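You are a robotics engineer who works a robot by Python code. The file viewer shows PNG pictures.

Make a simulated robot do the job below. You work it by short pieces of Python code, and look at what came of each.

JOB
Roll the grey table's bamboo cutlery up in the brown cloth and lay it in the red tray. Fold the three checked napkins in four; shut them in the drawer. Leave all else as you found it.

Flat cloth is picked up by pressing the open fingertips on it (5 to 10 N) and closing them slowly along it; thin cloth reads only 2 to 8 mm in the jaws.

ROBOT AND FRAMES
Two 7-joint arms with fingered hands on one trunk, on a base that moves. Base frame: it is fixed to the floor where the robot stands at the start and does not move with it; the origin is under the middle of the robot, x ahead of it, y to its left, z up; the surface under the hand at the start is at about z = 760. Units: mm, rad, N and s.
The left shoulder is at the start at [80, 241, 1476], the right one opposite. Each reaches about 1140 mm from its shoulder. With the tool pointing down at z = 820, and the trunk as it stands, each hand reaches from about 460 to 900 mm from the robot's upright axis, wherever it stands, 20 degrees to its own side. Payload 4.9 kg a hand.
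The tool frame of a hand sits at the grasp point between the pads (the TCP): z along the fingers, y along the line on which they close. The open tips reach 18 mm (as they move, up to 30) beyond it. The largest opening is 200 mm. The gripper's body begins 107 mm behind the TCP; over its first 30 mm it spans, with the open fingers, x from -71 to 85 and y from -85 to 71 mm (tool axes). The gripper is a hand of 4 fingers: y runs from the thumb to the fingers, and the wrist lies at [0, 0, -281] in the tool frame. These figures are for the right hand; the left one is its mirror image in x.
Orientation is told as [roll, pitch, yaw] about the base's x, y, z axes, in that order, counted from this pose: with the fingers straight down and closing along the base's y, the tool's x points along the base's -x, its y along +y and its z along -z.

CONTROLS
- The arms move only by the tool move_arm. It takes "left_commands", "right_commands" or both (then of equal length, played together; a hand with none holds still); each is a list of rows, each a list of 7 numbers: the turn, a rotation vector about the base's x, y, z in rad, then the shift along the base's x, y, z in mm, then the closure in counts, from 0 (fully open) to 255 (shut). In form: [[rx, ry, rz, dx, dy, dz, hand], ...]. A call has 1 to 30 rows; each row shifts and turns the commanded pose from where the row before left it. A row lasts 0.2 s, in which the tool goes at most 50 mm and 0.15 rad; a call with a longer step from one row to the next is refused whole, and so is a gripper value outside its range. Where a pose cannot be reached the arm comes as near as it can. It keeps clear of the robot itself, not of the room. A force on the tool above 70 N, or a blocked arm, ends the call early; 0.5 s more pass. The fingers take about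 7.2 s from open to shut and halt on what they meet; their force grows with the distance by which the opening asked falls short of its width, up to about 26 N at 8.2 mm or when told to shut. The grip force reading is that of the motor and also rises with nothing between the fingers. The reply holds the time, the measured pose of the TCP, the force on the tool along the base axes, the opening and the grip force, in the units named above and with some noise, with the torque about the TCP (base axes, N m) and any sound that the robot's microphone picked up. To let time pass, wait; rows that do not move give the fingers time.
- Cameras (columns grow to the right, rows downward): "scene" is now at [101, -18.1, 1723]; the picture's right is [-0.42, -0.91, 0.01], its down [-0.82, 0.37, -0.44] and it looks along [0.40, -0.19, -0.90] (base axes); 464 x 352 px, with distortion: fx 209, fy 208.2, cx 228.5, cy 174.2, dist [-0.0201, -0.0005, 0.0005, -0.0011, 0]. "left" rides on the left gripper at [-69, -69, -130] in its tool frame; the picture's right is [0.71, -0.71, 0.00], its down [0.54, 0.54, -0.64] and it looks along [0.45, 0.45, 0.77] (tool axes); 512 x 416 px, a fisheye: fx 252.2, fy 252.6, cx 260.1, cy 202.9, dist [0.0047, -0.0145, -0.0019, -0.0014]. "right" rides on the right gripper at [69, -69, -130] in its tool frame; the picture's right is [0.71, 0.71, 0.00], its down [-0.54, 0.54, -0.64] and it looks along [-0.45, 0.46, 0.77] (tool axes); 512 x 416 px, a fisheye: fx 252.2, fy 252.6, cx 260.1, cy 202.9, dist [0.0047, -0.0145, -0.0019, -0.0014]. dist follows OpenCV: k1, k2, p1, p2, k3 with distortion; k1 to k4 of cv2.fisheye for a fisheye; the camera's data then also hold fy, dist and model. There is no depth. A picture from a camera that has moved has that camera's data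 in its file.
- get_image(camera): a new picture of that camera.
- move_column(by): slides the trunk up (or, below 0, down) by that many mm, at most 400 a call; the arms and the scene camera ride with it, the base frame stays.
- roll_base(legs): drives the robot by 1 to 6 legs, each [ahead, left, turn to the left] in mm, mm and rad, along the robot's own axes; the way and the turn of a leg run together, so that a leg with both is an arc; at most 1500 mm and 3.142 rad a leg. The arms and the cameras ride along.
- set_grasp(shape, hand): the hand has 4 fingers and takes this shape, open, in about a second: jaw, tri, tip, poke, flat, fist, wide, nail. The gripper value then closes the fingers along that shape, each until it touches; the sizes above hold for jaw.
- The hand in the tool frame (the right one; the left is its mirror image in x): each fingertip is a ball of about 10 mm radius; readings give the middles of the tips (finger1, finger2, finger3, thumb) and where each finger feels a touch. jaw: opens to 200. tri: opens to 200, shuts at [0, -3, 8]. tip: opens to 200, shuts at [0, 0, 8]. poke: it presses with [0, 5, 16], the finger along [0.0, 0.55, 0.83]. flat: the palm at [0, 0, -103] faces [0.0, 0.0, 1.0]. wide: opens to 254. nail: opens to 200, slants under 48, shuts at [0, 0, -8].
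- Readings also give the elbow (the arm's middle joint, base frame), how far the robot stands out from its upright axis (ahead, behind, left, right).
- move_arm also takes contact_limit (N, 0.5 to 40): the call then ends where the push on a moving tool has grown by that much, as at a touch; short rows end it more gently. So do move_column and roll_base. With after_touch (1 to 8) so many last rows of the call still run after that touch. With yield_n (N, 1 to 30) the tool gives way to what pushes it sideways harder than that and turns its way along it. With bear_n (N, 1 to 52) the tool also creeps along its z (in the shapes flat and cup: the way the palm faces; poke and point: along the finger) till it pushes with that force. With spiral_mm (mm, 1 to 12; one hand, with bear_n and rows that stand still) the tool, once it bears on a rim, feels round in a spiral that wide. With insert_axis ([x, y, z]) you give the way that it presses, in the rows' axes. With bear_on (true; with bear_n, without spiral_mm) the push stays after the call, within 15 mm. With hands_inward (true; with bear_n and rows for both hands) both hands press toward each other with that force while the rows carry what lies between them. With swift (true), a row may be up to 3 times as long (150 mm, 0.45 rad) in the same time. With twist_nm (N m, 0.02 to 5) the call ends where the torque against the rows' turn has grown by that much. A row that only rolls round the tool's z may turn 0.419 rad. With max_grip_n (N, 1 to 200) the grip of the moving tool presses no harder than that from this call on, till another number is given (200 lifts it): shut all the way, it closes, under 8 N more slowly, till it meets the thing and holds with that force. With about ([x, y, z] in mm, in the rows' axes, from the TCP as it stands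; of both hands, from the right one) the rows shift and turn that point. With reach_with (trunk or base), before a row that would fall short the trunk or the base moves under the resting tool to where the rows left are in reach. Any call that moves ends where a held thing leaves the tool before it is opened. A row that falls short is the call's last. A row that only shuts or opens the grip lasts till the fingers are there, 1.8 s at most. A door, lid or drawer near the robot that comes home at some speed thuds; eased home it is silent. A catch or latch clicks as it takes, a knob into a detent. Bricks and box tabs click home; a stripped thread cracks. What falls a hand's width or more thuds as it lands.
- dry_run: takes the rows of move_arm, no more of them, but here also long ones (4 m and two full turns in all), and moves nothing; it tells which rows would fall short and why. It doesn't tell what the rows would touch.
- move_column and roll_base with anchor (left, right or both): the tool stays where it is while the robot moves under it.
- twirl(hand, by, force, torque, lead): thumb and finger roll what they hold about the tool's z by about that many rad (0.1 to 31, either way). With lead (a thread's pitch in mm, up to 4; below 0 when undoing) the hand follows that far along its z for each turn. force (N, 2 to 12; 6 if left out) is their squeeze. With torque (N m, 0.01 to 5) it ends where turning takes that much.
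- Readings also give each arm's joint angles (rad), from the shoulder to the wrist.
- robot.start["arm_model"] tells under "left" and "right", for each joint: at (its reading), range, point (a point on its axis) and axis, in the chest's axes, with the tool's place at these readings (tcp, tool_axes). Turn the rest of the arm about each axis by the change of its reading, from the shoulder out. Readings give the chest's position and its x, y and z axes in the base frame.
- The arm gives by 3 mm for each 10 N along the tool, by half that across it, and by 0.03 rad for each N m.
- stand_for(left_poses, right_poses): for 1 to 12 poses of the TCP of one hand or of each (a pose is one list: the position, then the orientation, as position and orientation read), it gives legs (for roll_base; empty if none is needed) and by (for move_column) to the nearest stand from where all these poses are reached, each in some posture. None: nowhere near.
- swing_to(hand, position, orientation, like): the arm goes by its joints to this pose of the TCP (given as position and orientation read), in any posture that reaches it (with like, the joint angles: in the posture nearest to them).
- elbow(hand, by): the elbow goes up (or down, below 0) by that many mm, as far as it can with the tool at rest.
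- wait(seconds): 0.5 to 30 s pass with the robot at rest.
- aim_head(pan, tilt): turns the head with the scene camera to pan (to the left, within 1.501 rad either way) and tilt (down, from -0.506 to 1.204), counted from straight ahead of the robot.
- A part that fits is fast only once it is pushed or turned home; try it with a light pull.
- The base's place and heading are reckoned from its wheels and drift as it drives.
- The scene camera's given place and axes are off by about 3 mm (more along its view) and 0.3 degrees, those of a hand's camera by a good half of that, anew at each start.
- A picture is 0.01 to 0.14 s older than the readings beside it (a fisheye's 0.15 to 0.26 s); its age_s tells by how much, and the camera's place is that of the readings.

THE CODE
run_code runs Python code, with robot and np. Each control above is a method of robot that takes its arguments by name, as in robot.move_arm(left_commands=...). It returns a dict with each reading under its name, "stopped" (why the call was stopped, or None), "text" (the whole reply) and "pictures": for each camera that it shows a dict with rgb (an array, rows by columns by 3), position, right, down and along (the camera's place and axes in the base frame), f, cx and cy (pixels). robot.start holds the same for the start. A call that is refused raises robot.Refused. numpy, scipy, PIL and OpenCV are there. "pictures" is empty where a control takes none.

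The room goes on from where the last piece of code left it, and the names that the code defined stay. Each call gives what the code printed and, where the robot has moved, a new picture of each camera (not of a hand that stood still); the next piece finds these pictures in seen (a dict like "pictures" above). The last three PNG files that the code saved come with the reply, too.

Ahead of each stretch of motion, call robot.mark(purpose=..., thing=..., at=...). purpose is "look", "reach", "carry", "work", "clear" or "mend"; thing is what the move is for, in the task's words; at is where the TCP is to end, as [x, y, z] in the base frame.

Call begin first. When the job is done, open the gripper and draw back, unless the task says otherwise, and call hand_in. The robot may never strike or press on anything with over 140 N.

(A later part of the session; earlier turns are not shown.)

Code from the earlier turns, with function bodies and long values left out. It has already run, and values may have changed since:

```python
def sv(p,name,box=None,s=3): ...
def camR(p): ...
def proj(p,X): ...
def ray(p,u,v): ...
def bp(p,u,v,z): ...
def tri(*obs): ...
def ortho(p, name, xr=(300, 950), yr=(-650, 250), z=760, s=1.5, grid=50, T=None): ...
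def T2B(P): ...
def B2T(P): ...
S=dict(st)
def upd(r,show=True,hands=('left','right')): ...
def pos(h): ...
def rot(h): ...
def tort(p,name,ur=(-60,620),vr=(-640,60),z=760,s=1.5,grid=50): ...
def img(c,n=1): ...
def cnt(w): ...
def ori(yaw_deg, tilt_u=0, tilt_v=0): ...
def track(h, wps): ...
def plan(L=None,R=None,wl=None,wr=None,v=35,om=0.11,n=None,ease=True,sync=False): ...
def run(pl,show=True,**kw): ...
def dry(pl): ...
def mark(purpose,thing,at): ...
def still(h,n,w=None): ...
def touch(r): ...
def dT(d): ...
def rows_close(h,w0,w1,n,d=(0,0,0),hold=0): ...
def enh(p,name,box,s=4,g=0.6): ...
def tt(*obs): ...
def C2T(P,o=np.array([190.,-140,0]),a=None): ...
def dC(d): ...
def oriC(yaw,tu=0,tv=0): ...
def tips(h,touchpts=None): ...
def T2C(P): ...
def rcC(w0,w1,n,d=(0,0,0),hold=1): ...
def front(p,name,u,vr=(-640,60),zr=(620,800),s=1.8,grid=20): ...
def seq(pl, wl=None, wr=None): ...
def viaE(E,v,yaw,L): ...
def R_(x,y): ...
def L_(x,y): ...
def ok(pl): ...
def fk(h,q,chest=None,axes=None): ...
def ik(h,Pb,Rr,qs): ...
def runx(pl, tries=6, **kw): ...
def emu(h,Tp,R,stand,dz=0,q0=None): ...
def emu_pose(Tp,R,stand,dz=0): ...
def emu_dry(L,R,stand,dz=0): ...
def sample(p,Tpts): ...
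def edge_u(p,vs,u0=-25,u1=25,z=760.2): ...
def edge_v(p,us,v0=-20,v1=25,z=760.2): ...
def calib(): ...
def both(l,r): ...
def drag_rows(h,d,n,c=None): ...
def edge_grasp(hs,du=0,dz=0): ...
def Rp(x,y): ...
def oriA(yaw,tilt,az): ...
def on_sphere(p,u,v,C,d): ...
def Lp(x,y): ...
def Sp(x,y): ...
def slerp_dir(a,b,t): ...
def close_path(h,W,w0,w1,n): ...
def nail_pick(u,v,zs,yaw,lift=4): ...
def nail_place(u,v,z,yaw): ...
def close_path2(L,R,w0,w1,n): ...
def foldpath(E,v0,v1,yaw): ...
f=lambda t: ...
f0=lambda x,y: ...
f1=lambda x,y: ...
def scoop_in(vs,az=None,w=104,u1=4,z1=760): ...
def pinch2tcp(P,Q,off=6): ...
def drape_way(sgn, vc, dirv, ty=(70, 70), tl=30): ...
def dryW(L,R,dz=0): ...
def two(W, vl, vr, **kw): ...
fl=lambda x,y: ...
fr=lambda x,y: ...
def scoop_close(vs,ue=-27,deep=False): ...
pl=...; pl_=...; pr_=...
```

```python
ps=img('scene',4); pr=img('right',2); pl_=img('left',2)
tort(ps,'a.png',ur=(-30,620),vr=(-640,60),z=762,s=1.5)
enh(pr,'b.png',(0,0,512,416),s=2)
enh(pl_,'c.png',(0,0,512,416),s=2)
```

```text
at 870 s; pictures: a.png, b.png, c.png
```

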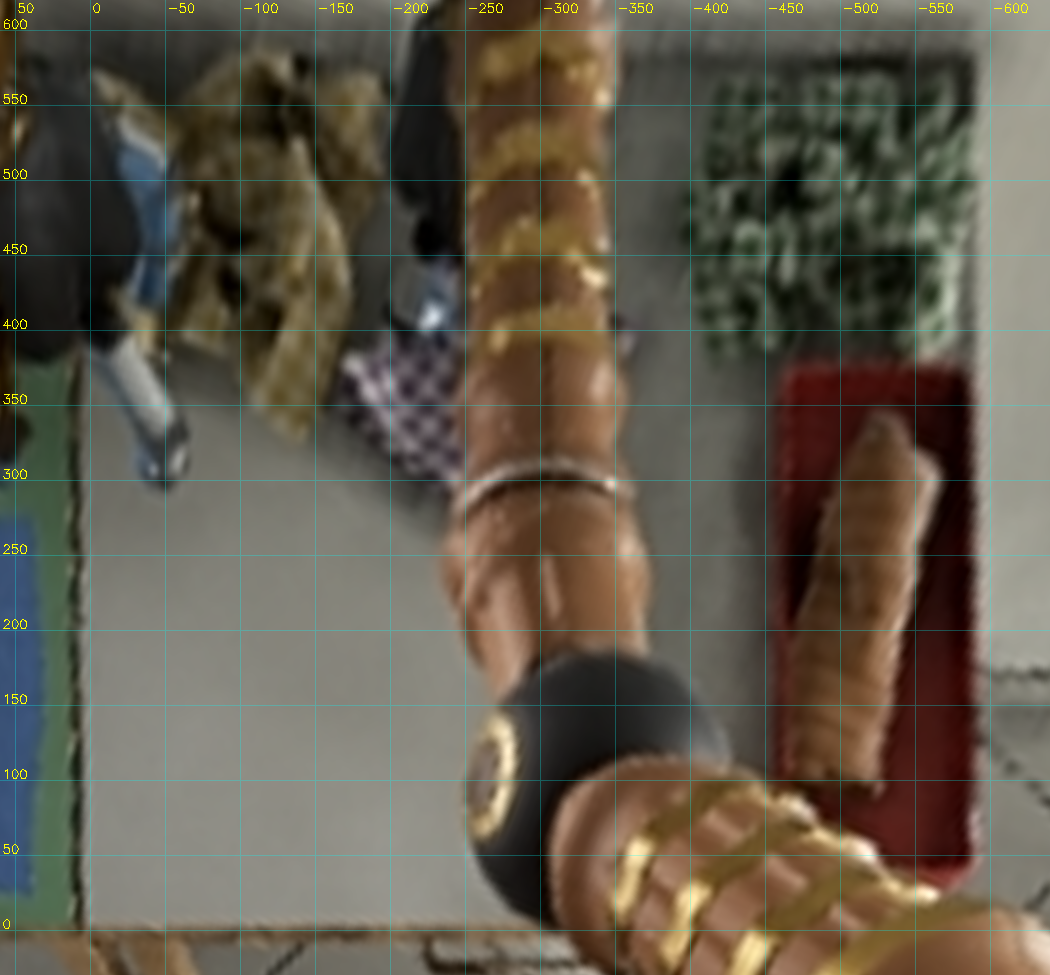

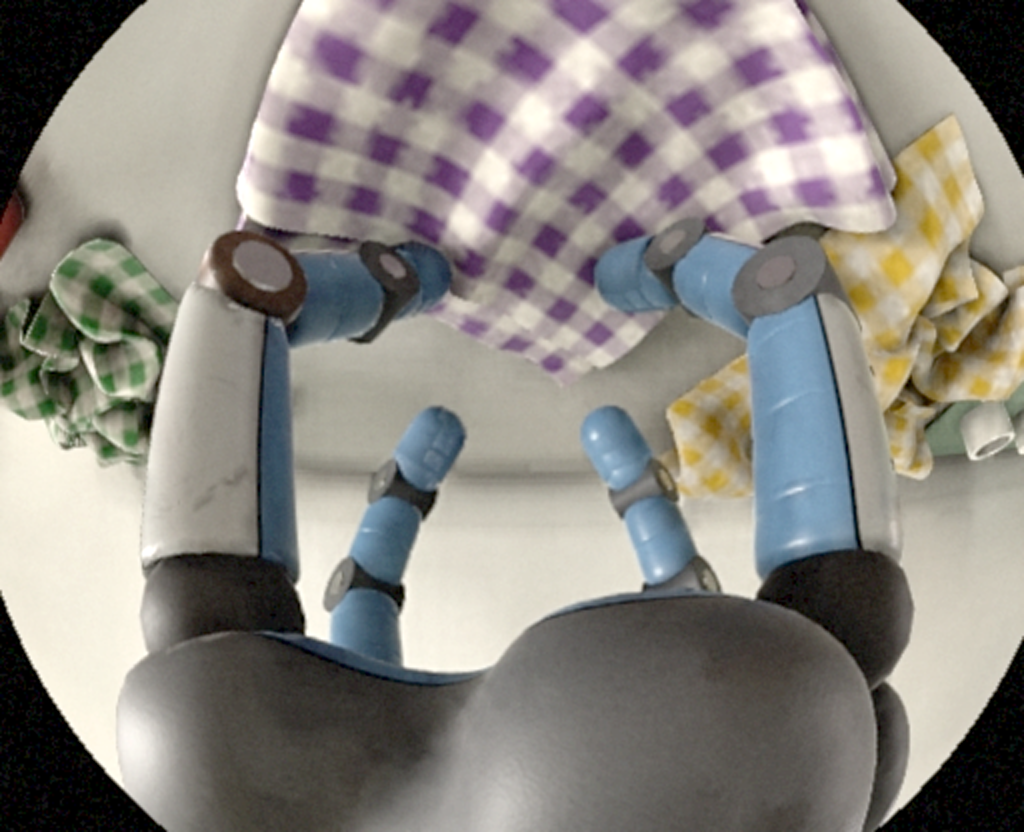

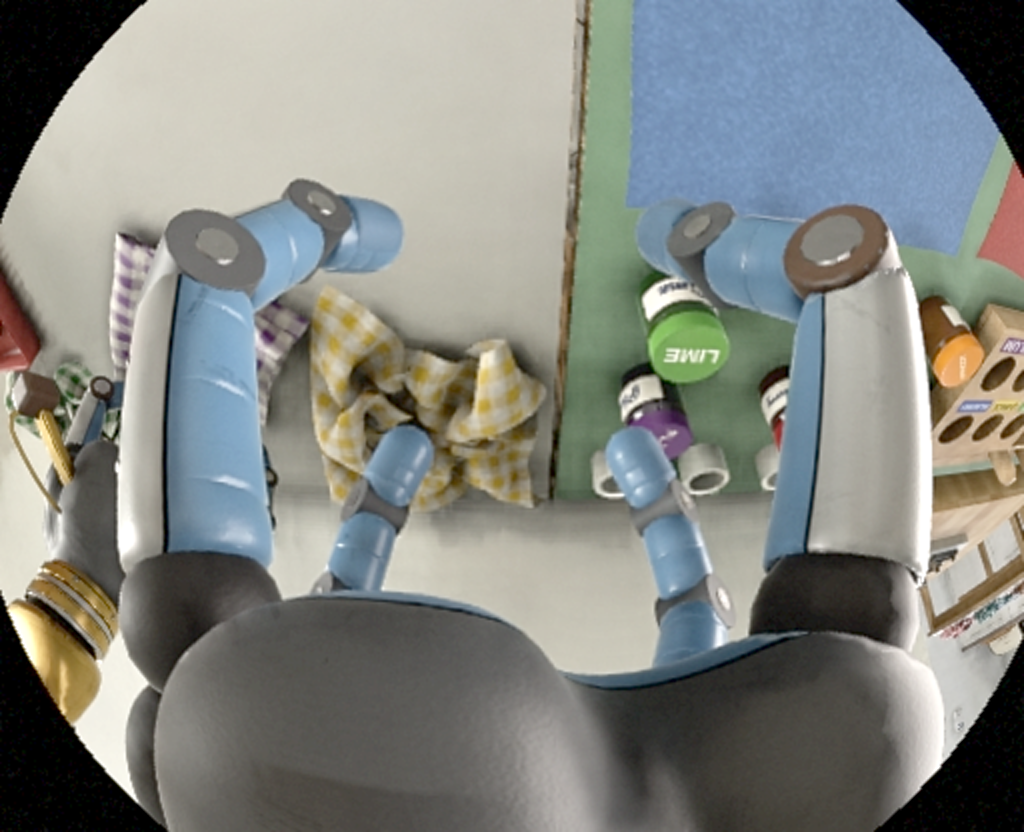

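```python
tort(pr,'a.png',ur=(200,560),vr=(-450,-100),z=770,s=2.5,grid=50)
enh(pl_,'b.png',(30,90,200,260),s=6)
print(B2T(pr['position']),B2T(pl_['position']))
print(S['right'] if 'right' in S else S.keys())
```

```text
[ 285.31210038 -268.69775842  879.9       ] [ 143.63940381  -20.88592043 1000.2       ]
dict_keys(['stopped', 'text', 'time', 'left_position', 'left_orientation', 'left_ft_force', 'left_moment', 'left_width', 'left_grasp_force', 'left_shape', 'left_fingertips', 'left_joint angles', 'left_elbow', 'right_position', 'right_orientation', 'right_ft_force', 'right_moment', 'right_width', 'right_grasp_force', 'right_shape', 'right_fingertips', 'right_joint angles', 'right_elbow', 'trunk travel left (down, up)', 'robot x, y, heading', 'stands out', 'chest position', 'chest axes', 'head pan, tilt', 'pictures', 'arm_model', "left joints allow a turn about the tool's z of", "right joints allow a turn about the tool's z of", 'left_mean force', 'right_mean force', 'right_touch', 'left_touch', 'stopped in row 12 (left hand)', 'stopped in row 1 (right hand)', 'stopped in row 2 (right hand)', 'stopped in row 2 (left hand)', 'stopped in row 3 (right hand)', 'left hand out of reach, approached as far as the arm can', 'stopped in row 6 (left hand)', 'stopped in row 3 (left hand)', 'stopped in row 4 (right hand)', 'stopped in row 10 (right hand)', 'stopped in row 5 (right hand)', 'stopped in row 6 (right hand)', 'stopped in row 8 (right hand)', 'right hand out of reach, approached as far as the arm can'])
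at 870 s; pictures: a.png, b.png
```

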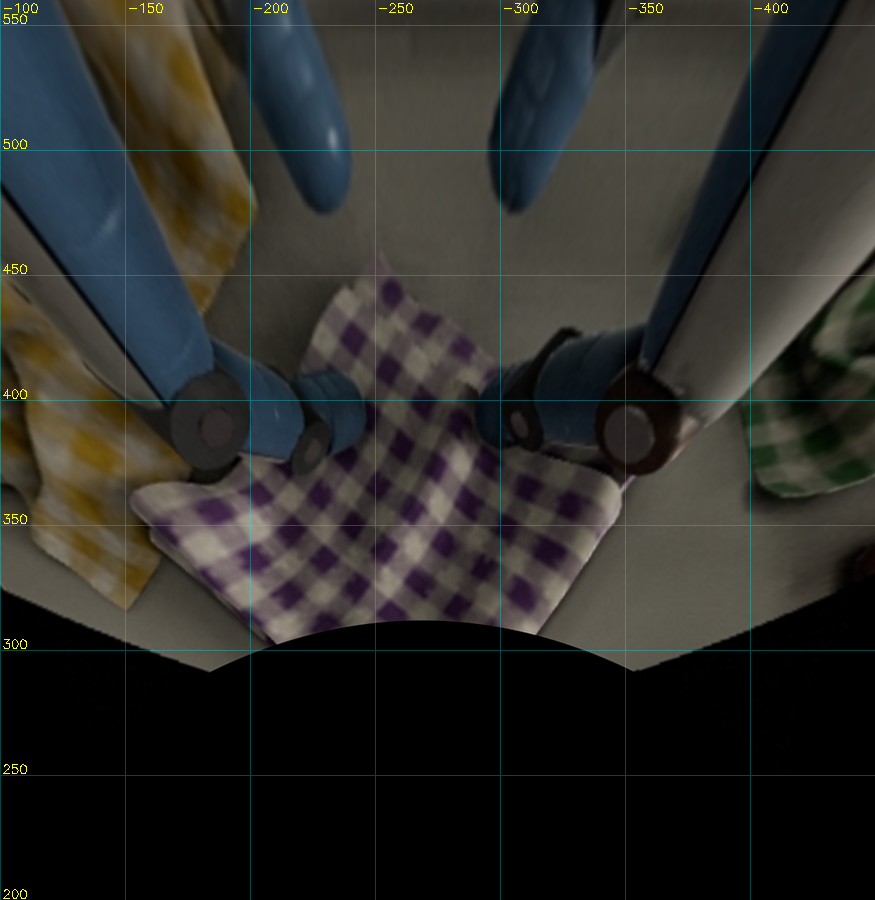

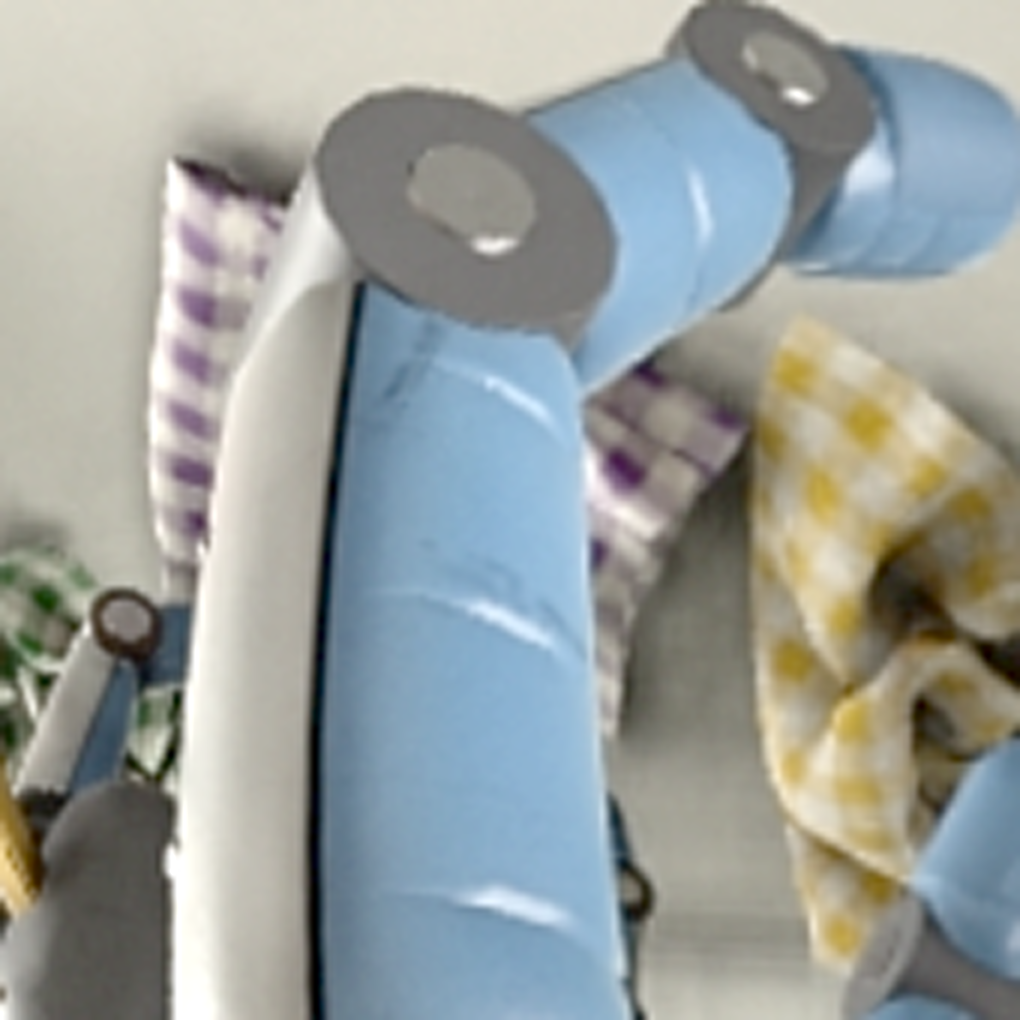

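```python
pl=plan(R=[([478.5,-284,795],ori(-45,28))],v=12,om=0.05)
print(len(pl['right_commands']),ok(pl))
if ok(pl):
    mark('carry','folded purple napkin',[478.5,-284,795])
    r=run(pl,bear_n=3.5)
```

```text
dry: 7 every row is in reach
right fingertips at the last pose, as now bent (base frame): [[826.0, -257.0, 773.0], [880.0, -267.0, 803.0], [870.0, -329.0, 803.0], [815.0, -319.0, 773.0]]
7 True
dry: 7 every row is in reach
right fingertips at the last pose, as now bent (base frame): [[826.0, -257.0, 773.0], [880.0, -267.0, 803.0], [870.0, -329.0, 803.0], [815.0, -319.0, 773.0]]
t 872.3 stopped: None
  right B [843.4, -292.0, 797.0] T [ 477.4 -284.1  797. ] o [0.358, -0.339, -1.025] F [-0.1, 1.7, -1.3] w 69.3 g 0.2
at 872 s; pictures: scene, right
```

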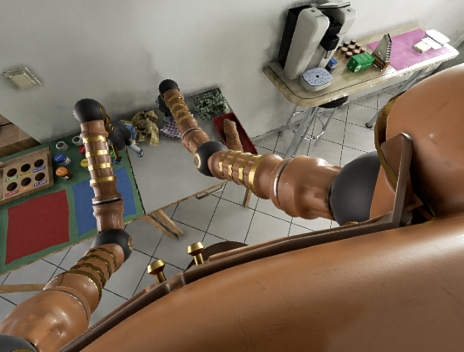

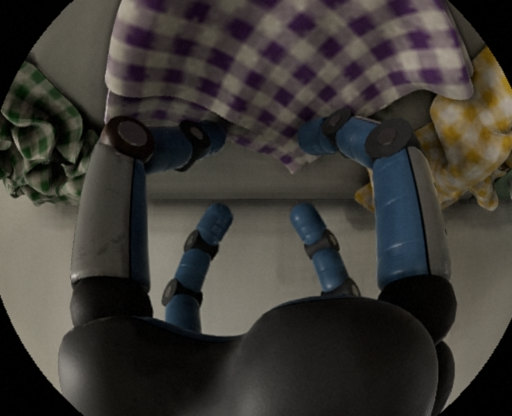

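```python
pl_=img('left',3); ps=img('scene',4)
enh(pl_,'a.png',(135,125,295,270),s=7,g=0.8)
tort(pl_,'b.png',ur=(280,600),vr=(-240,40),z=770,s=3,grid=50)
tort(ps,'c.png',ur=(250,600),vr=(-420,40),z=770,s=2.2,grid=50)
```

```text
at 872 s; pictures: a.png, b.png, c.png
```

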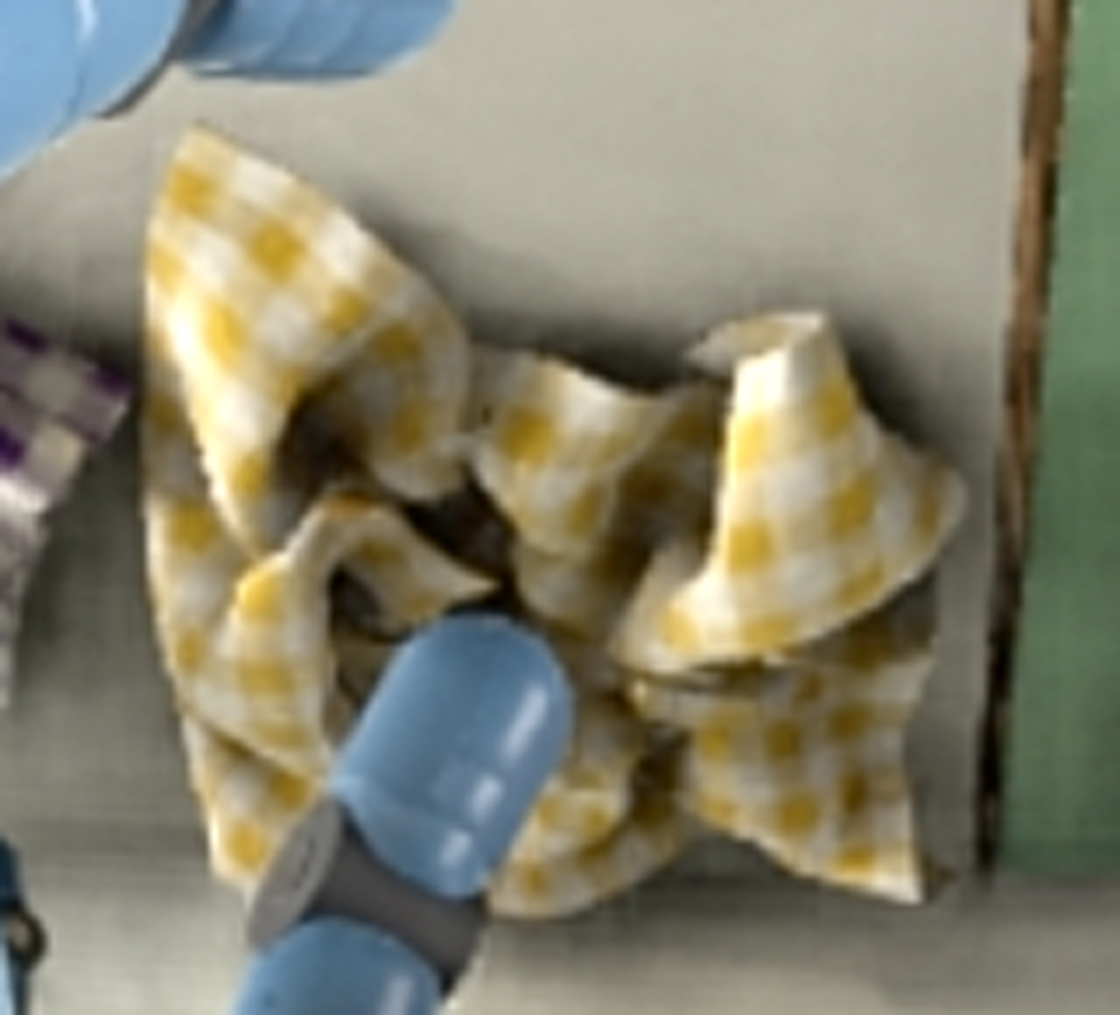

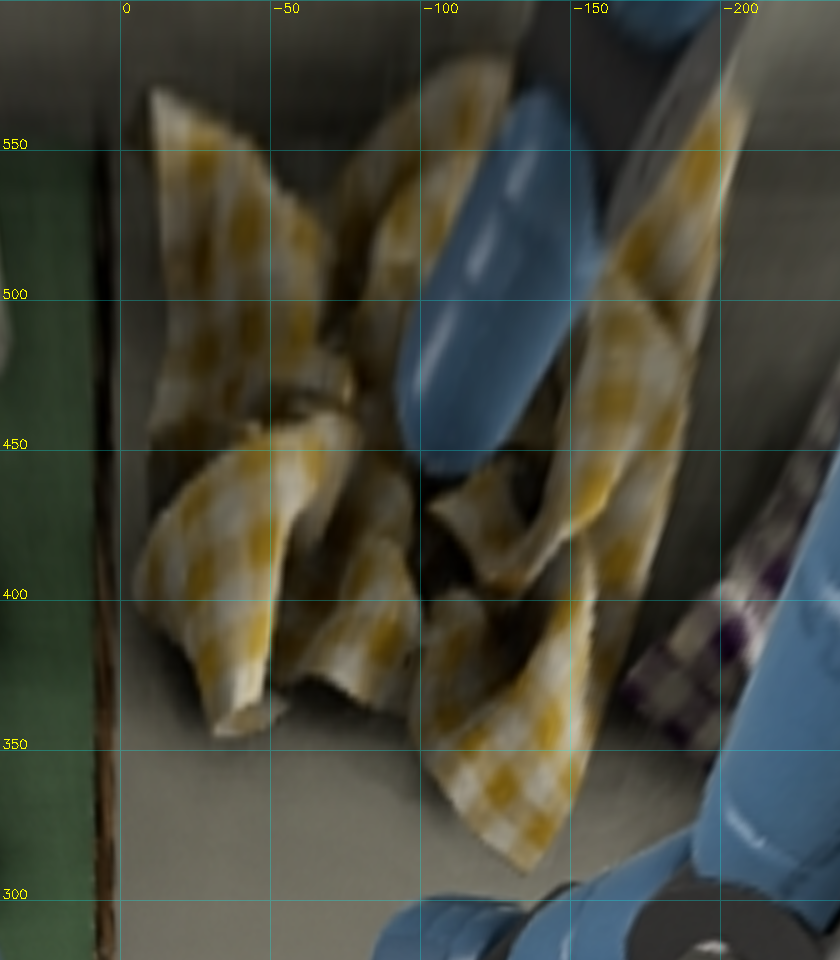

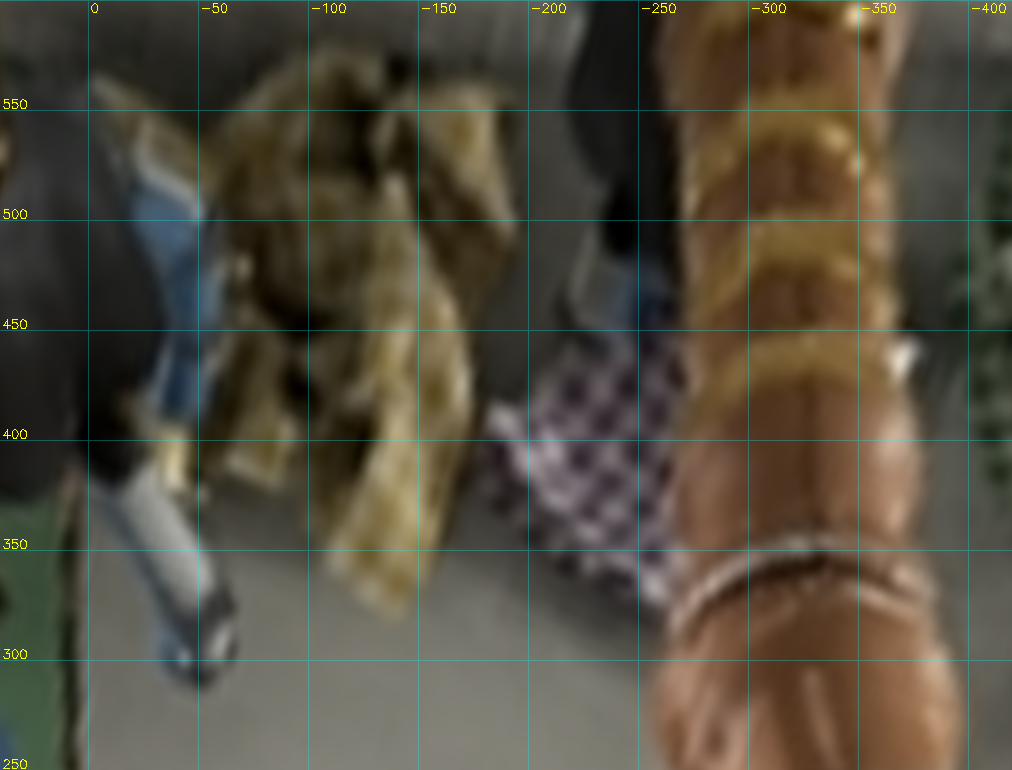

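```python
pl=plan(R=[([468,-282,830],ori(-45,26)),([410,-215,850],ori(-62,18)),([352,-133,822],ori(-82,6))],L=[([245,65,905],ori(-135,10))],wr=4,wl=60,v=30,om=0.09)
print(len(pl['right_commands']))
if ok(pl):
    mark('reach','yellow napkin',[350,-130,781])
    r=run(pl)
    pr=img('right',2)
    tort(pr,'a.png',ur=(250,600),vr=(-420,20),z=768,s=2.3,grid=50)
```

```text
12
dry: 12 every row is in reach
left fingertips at the last pose, as now bent (base frame): [[627.0, 57.0, 890.0], [711.0, 42.0, 905.0], [726.0, 128.0, 905.0], [641.0, 143.0, 890.0]]
right fingertips at the last pose, as now bent (base frame): [[748.0, -77.0, 812.0], [791.0, -123.0, 819.0], [745.0, -167.0, 815.0], [702.0, -120.0, 809.0]]
t 875.1 stopped: None
  left B [674.4, 91.9, 905.6] T [244.9  65.  905.6] o [0.126, 0.124, -2.524] F [2.1, -0.1, -1.3] w 60.1 g 0.0
  right B [745.3, -121.6, 822.0] T [ 351.5 -133.1  822. ] o [0.105, -0.017, -1.604] F [-0.5, -1.3, -0.1] w 4.0 g 0.1
at 875 s; pictures: scene, right, left, a.png
```

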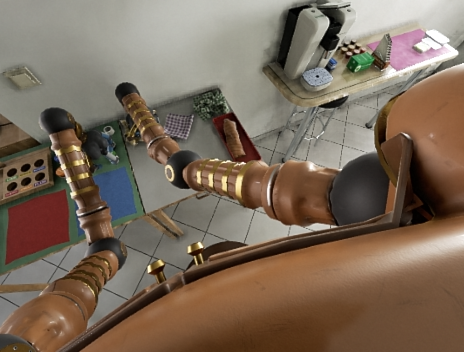

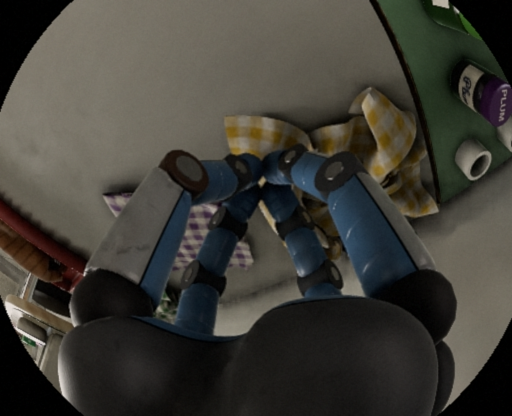

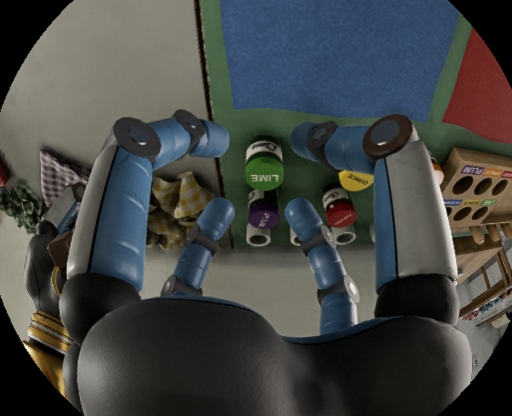

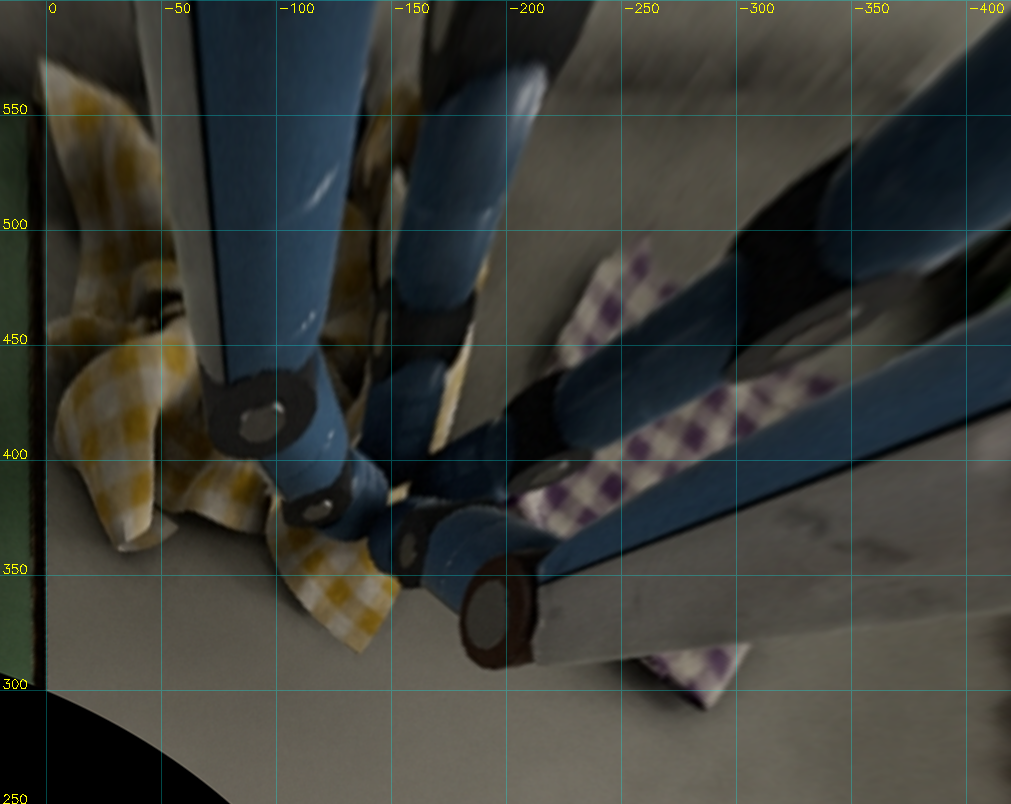

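```python
ps=img('scene',5)
tort(ps,'a.png',ur=(250,600),vr=(-480,-100),z=772,s=2.6,grid=50)
enh(ps,'b.png',(150,100,210,150),s=14,g=0.7)
```

```text
at 875 s; pictures: a.png, b.png
```

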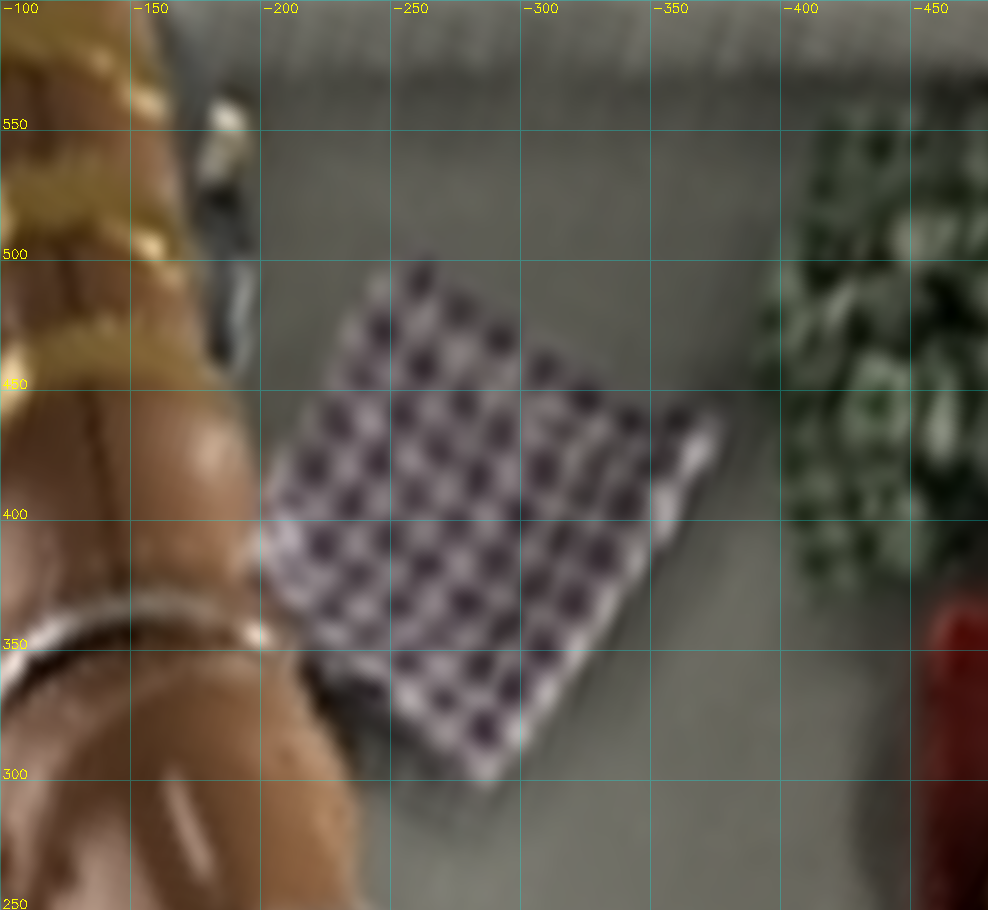

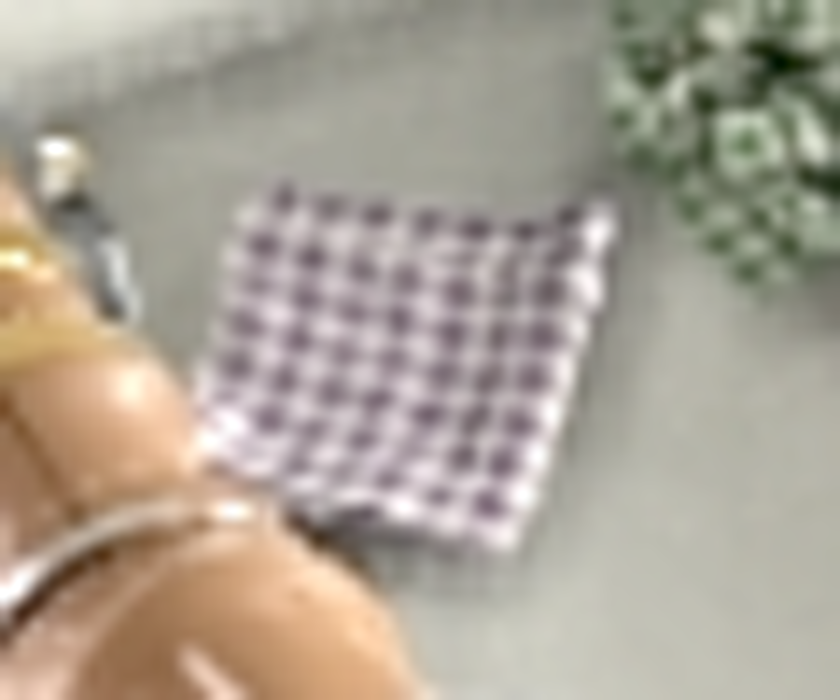

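```python
pl=plan(R=[([350,-129,790],ori(-82,4))],v=15)
if ok(pl):
    run(pl,show=False)
    r=robot.move_arm(right_commands=drag_rows('right',(0,0,-14),4),contact_limit=5); upd(r,True,['right'])
    pl=plan(R=[([290,-133,B2T(pos('right'))[2]],ori(-76,3)),([205,-150,B2T(pos('right'))[2]],ori(-62,2)),([130,-205,B2T(pos('right'))[2]],ori(-47,0))],v=16,om=0.06)
    print(len(pl['right_commands']),ok(pl))
```

```text
dry: 5 every row is in reach
right fingertips at the last pose, as now bent (base frame): [[746.0, -104.0, 781.0], [759.0, -118.0, 782.0], [745.0, -130.0, 781.0], [734.0, -117.0, 781.0]]
t 878.6 stopped: stopped in row 4 (right hand): the force on the tool changed by as much as was asked; the commanded pose now lies on the row's line, as far along as the tool got
  right B [745.8, -116.8, 780.9] T [ 351.1 -128.3  780.9] o [0.065, -0.01, -1.599] F [0.9, -0.4, -0.5] w 4.3 g 0.0
dry: 18 every row is in reach
right fingertips at the last pose, as now bent (base frame): [[507.0, -144.0, 773.0], [525.0, -147.0, 772.0], [521.0, -165.0, 772.0], [504.0, -161.0, 773.0]]
18 True
at 879 s; pictures: scene, right
```

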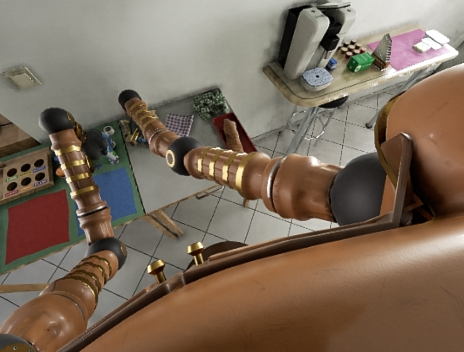

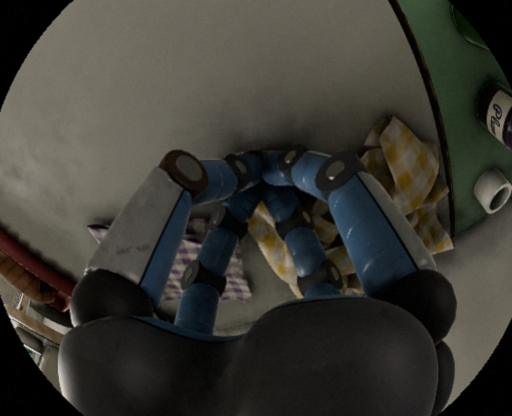

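```python
mark('work','yellow napkin',[130,-205,781])
pl['right_commands']=still('right',2)['right_commands']+pl['right_commands']
r=run(pl,bear_n=4)
ps=img('scene',4); pl_=img('left',2)
tort(ps,'a.png',ur=(50,600),vr=(-400,60),z=768,s=1.8,grid=50)
tort(pl_,'b.png',ur=(130,600),vr=(-300,60),z=768,s=2.1,grid=50)
```

```text
t 883.1 stopped: None
  right B [515.5, -153.5, 780.0] T [ 130.6 -204.1  780. ] o [0.012, -0.002, -0.997] F [2.2, 0.0, 5.5] w 4.0 g 0.1
at 883 s; pictures: scene, right, a.png, b.png
```

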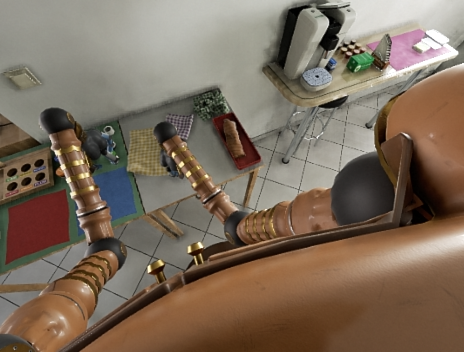

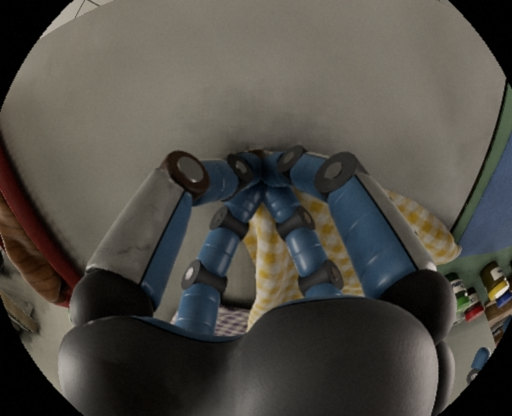

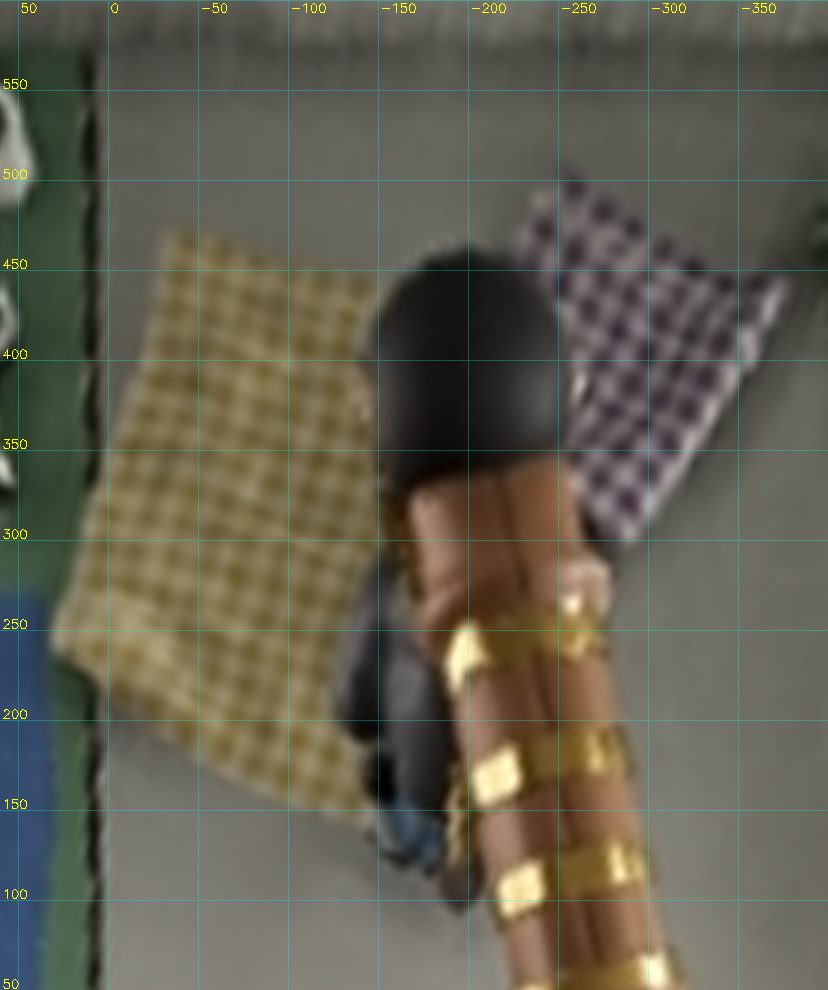

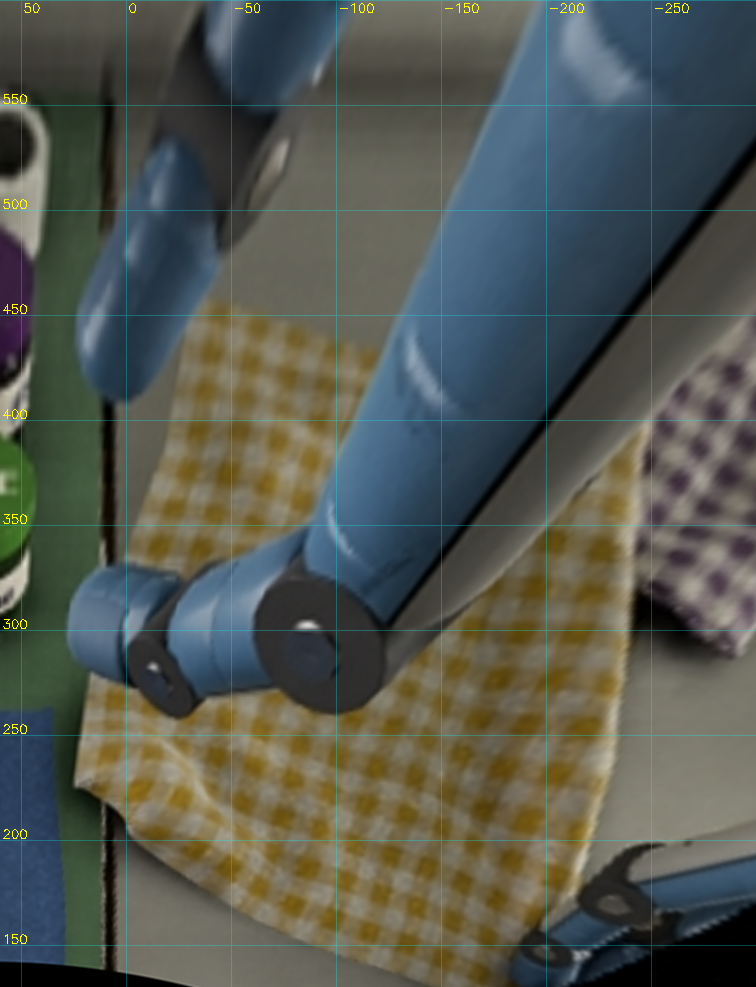

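```python
pl_=img('left',4); pr=img('right',3)
enh(pl_,'a.png',(40,10,260,240),s=5,g=0.8)
enh(pr,'b.png',(200,120,480,340),s=4,g=0.7)
tort(pl_,'c.png',ur=(130,330),vr=(-150,50),z=765,s=5,grid=50)
```

```text
at 883 s; pictures: a.png, b.png, c.png
```

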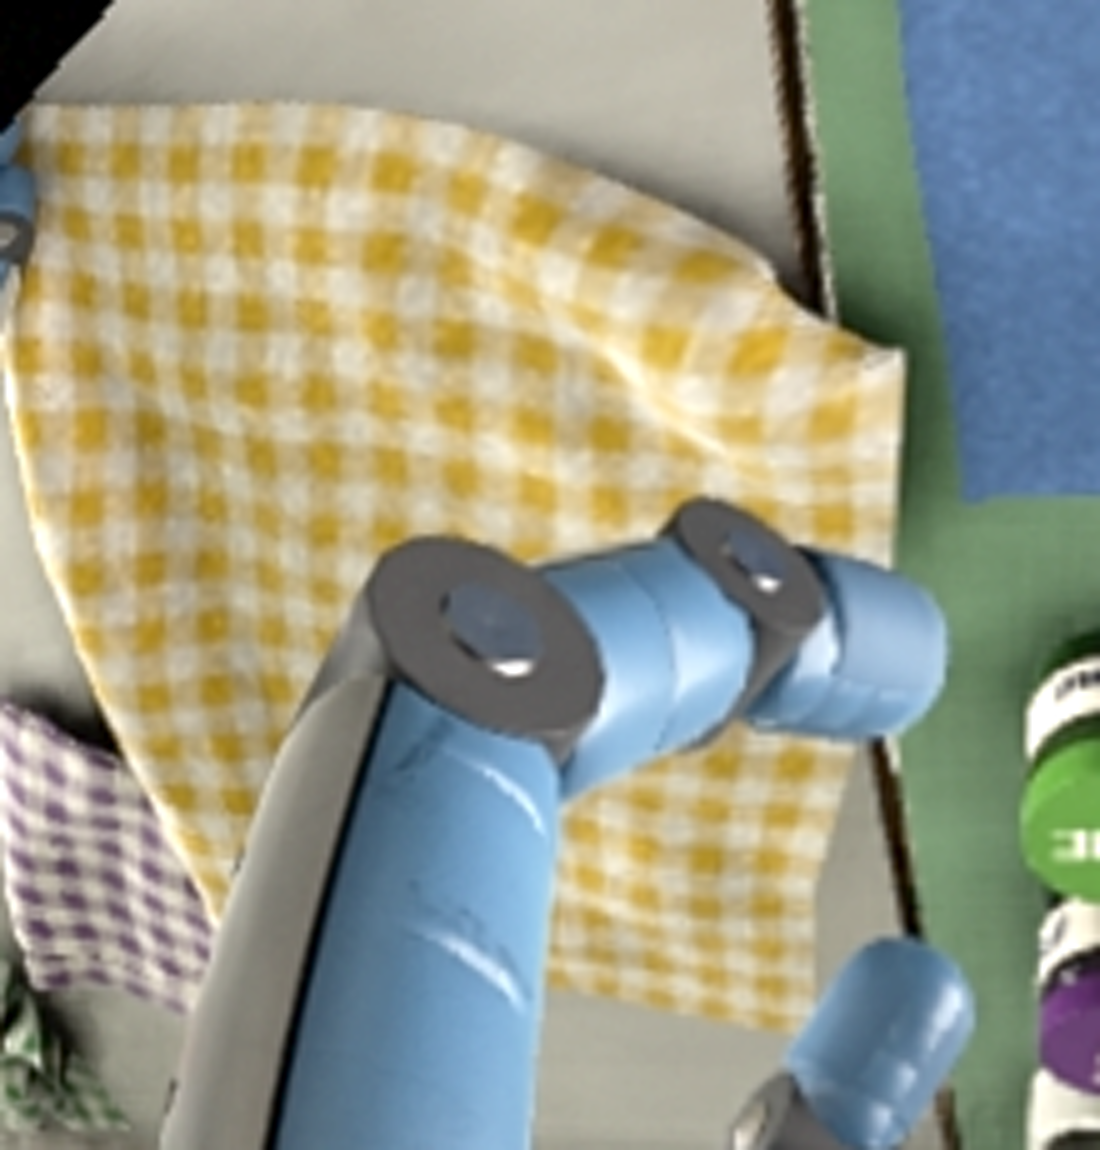

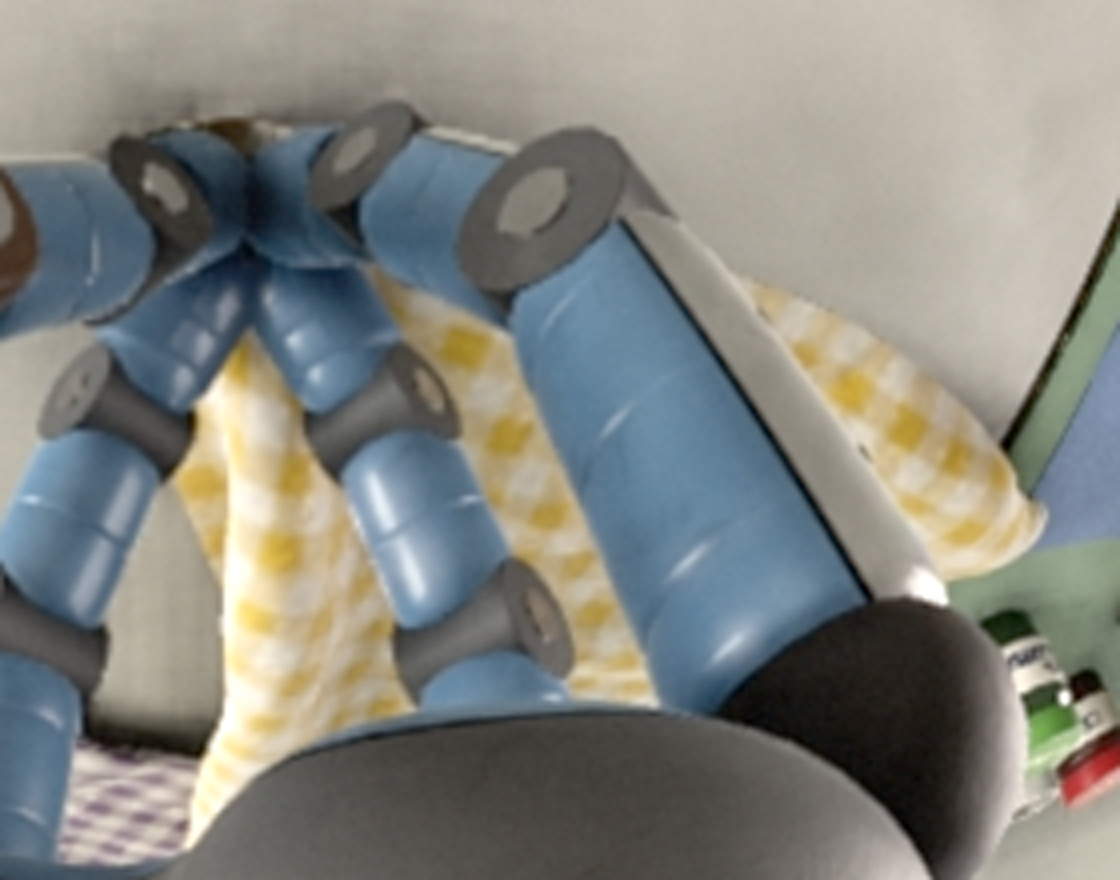

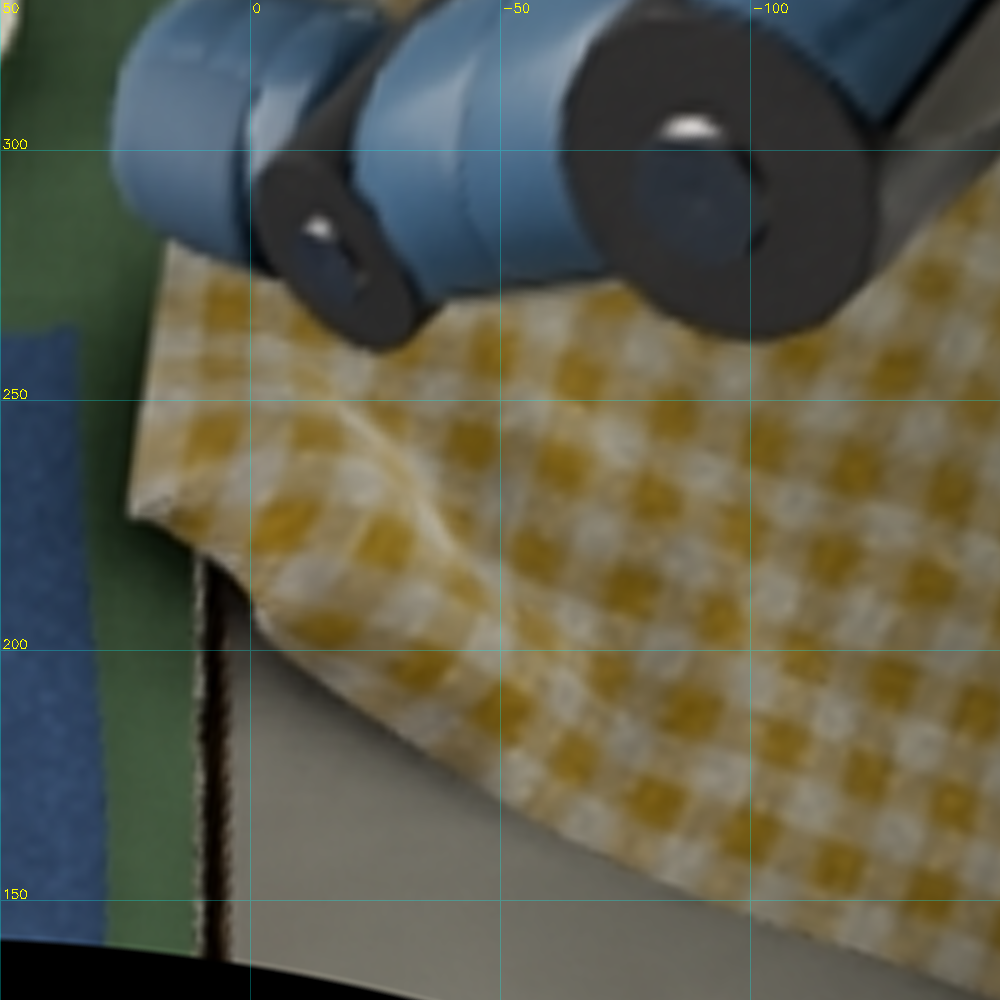

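```python
z=B2T(pos('right'))[2]
pl=plan(R=[([60,-210,z],ori(-48,0)),([22,-240,z],ori(-46,0)),([14,-305,z],ori(-42,0))],v=16,om=0.06)
if ok(pl):
    mark('work','yellow napkin',[14,-305,780])
    r=run(pl,bear_n=4)
    ps=img('scene',4); pl_=img('left',2)
    tort(ps,'a.png',ur=(-50,520),vr=(-420,60),z=764,s=1.8,grid=50)
    tort(pl_,'b.png',ur=(100,520),vr=(-360,60),z=764,s=2.1,grid=50)
```

```text
dry: 14 every row is in reach
right fingertips at the last pose, as now bent (base frame): [[375.0, -224.0, 769.0], [392.0, -226.0, 769.0], [390.0, -243.0, 769.0], [373.0, -241.0, 769.0]]
t 886.3 stopped: None
  right B [382.2, -232.3, 780.0] T [  12.8 -304.6  780. ] o [-0.007, 0.005, -0.908] F [0.5, 0.7, 5.1] w 3.6 g 0.0
at 886 s; pictures: scene, right, a.png, b.png
```

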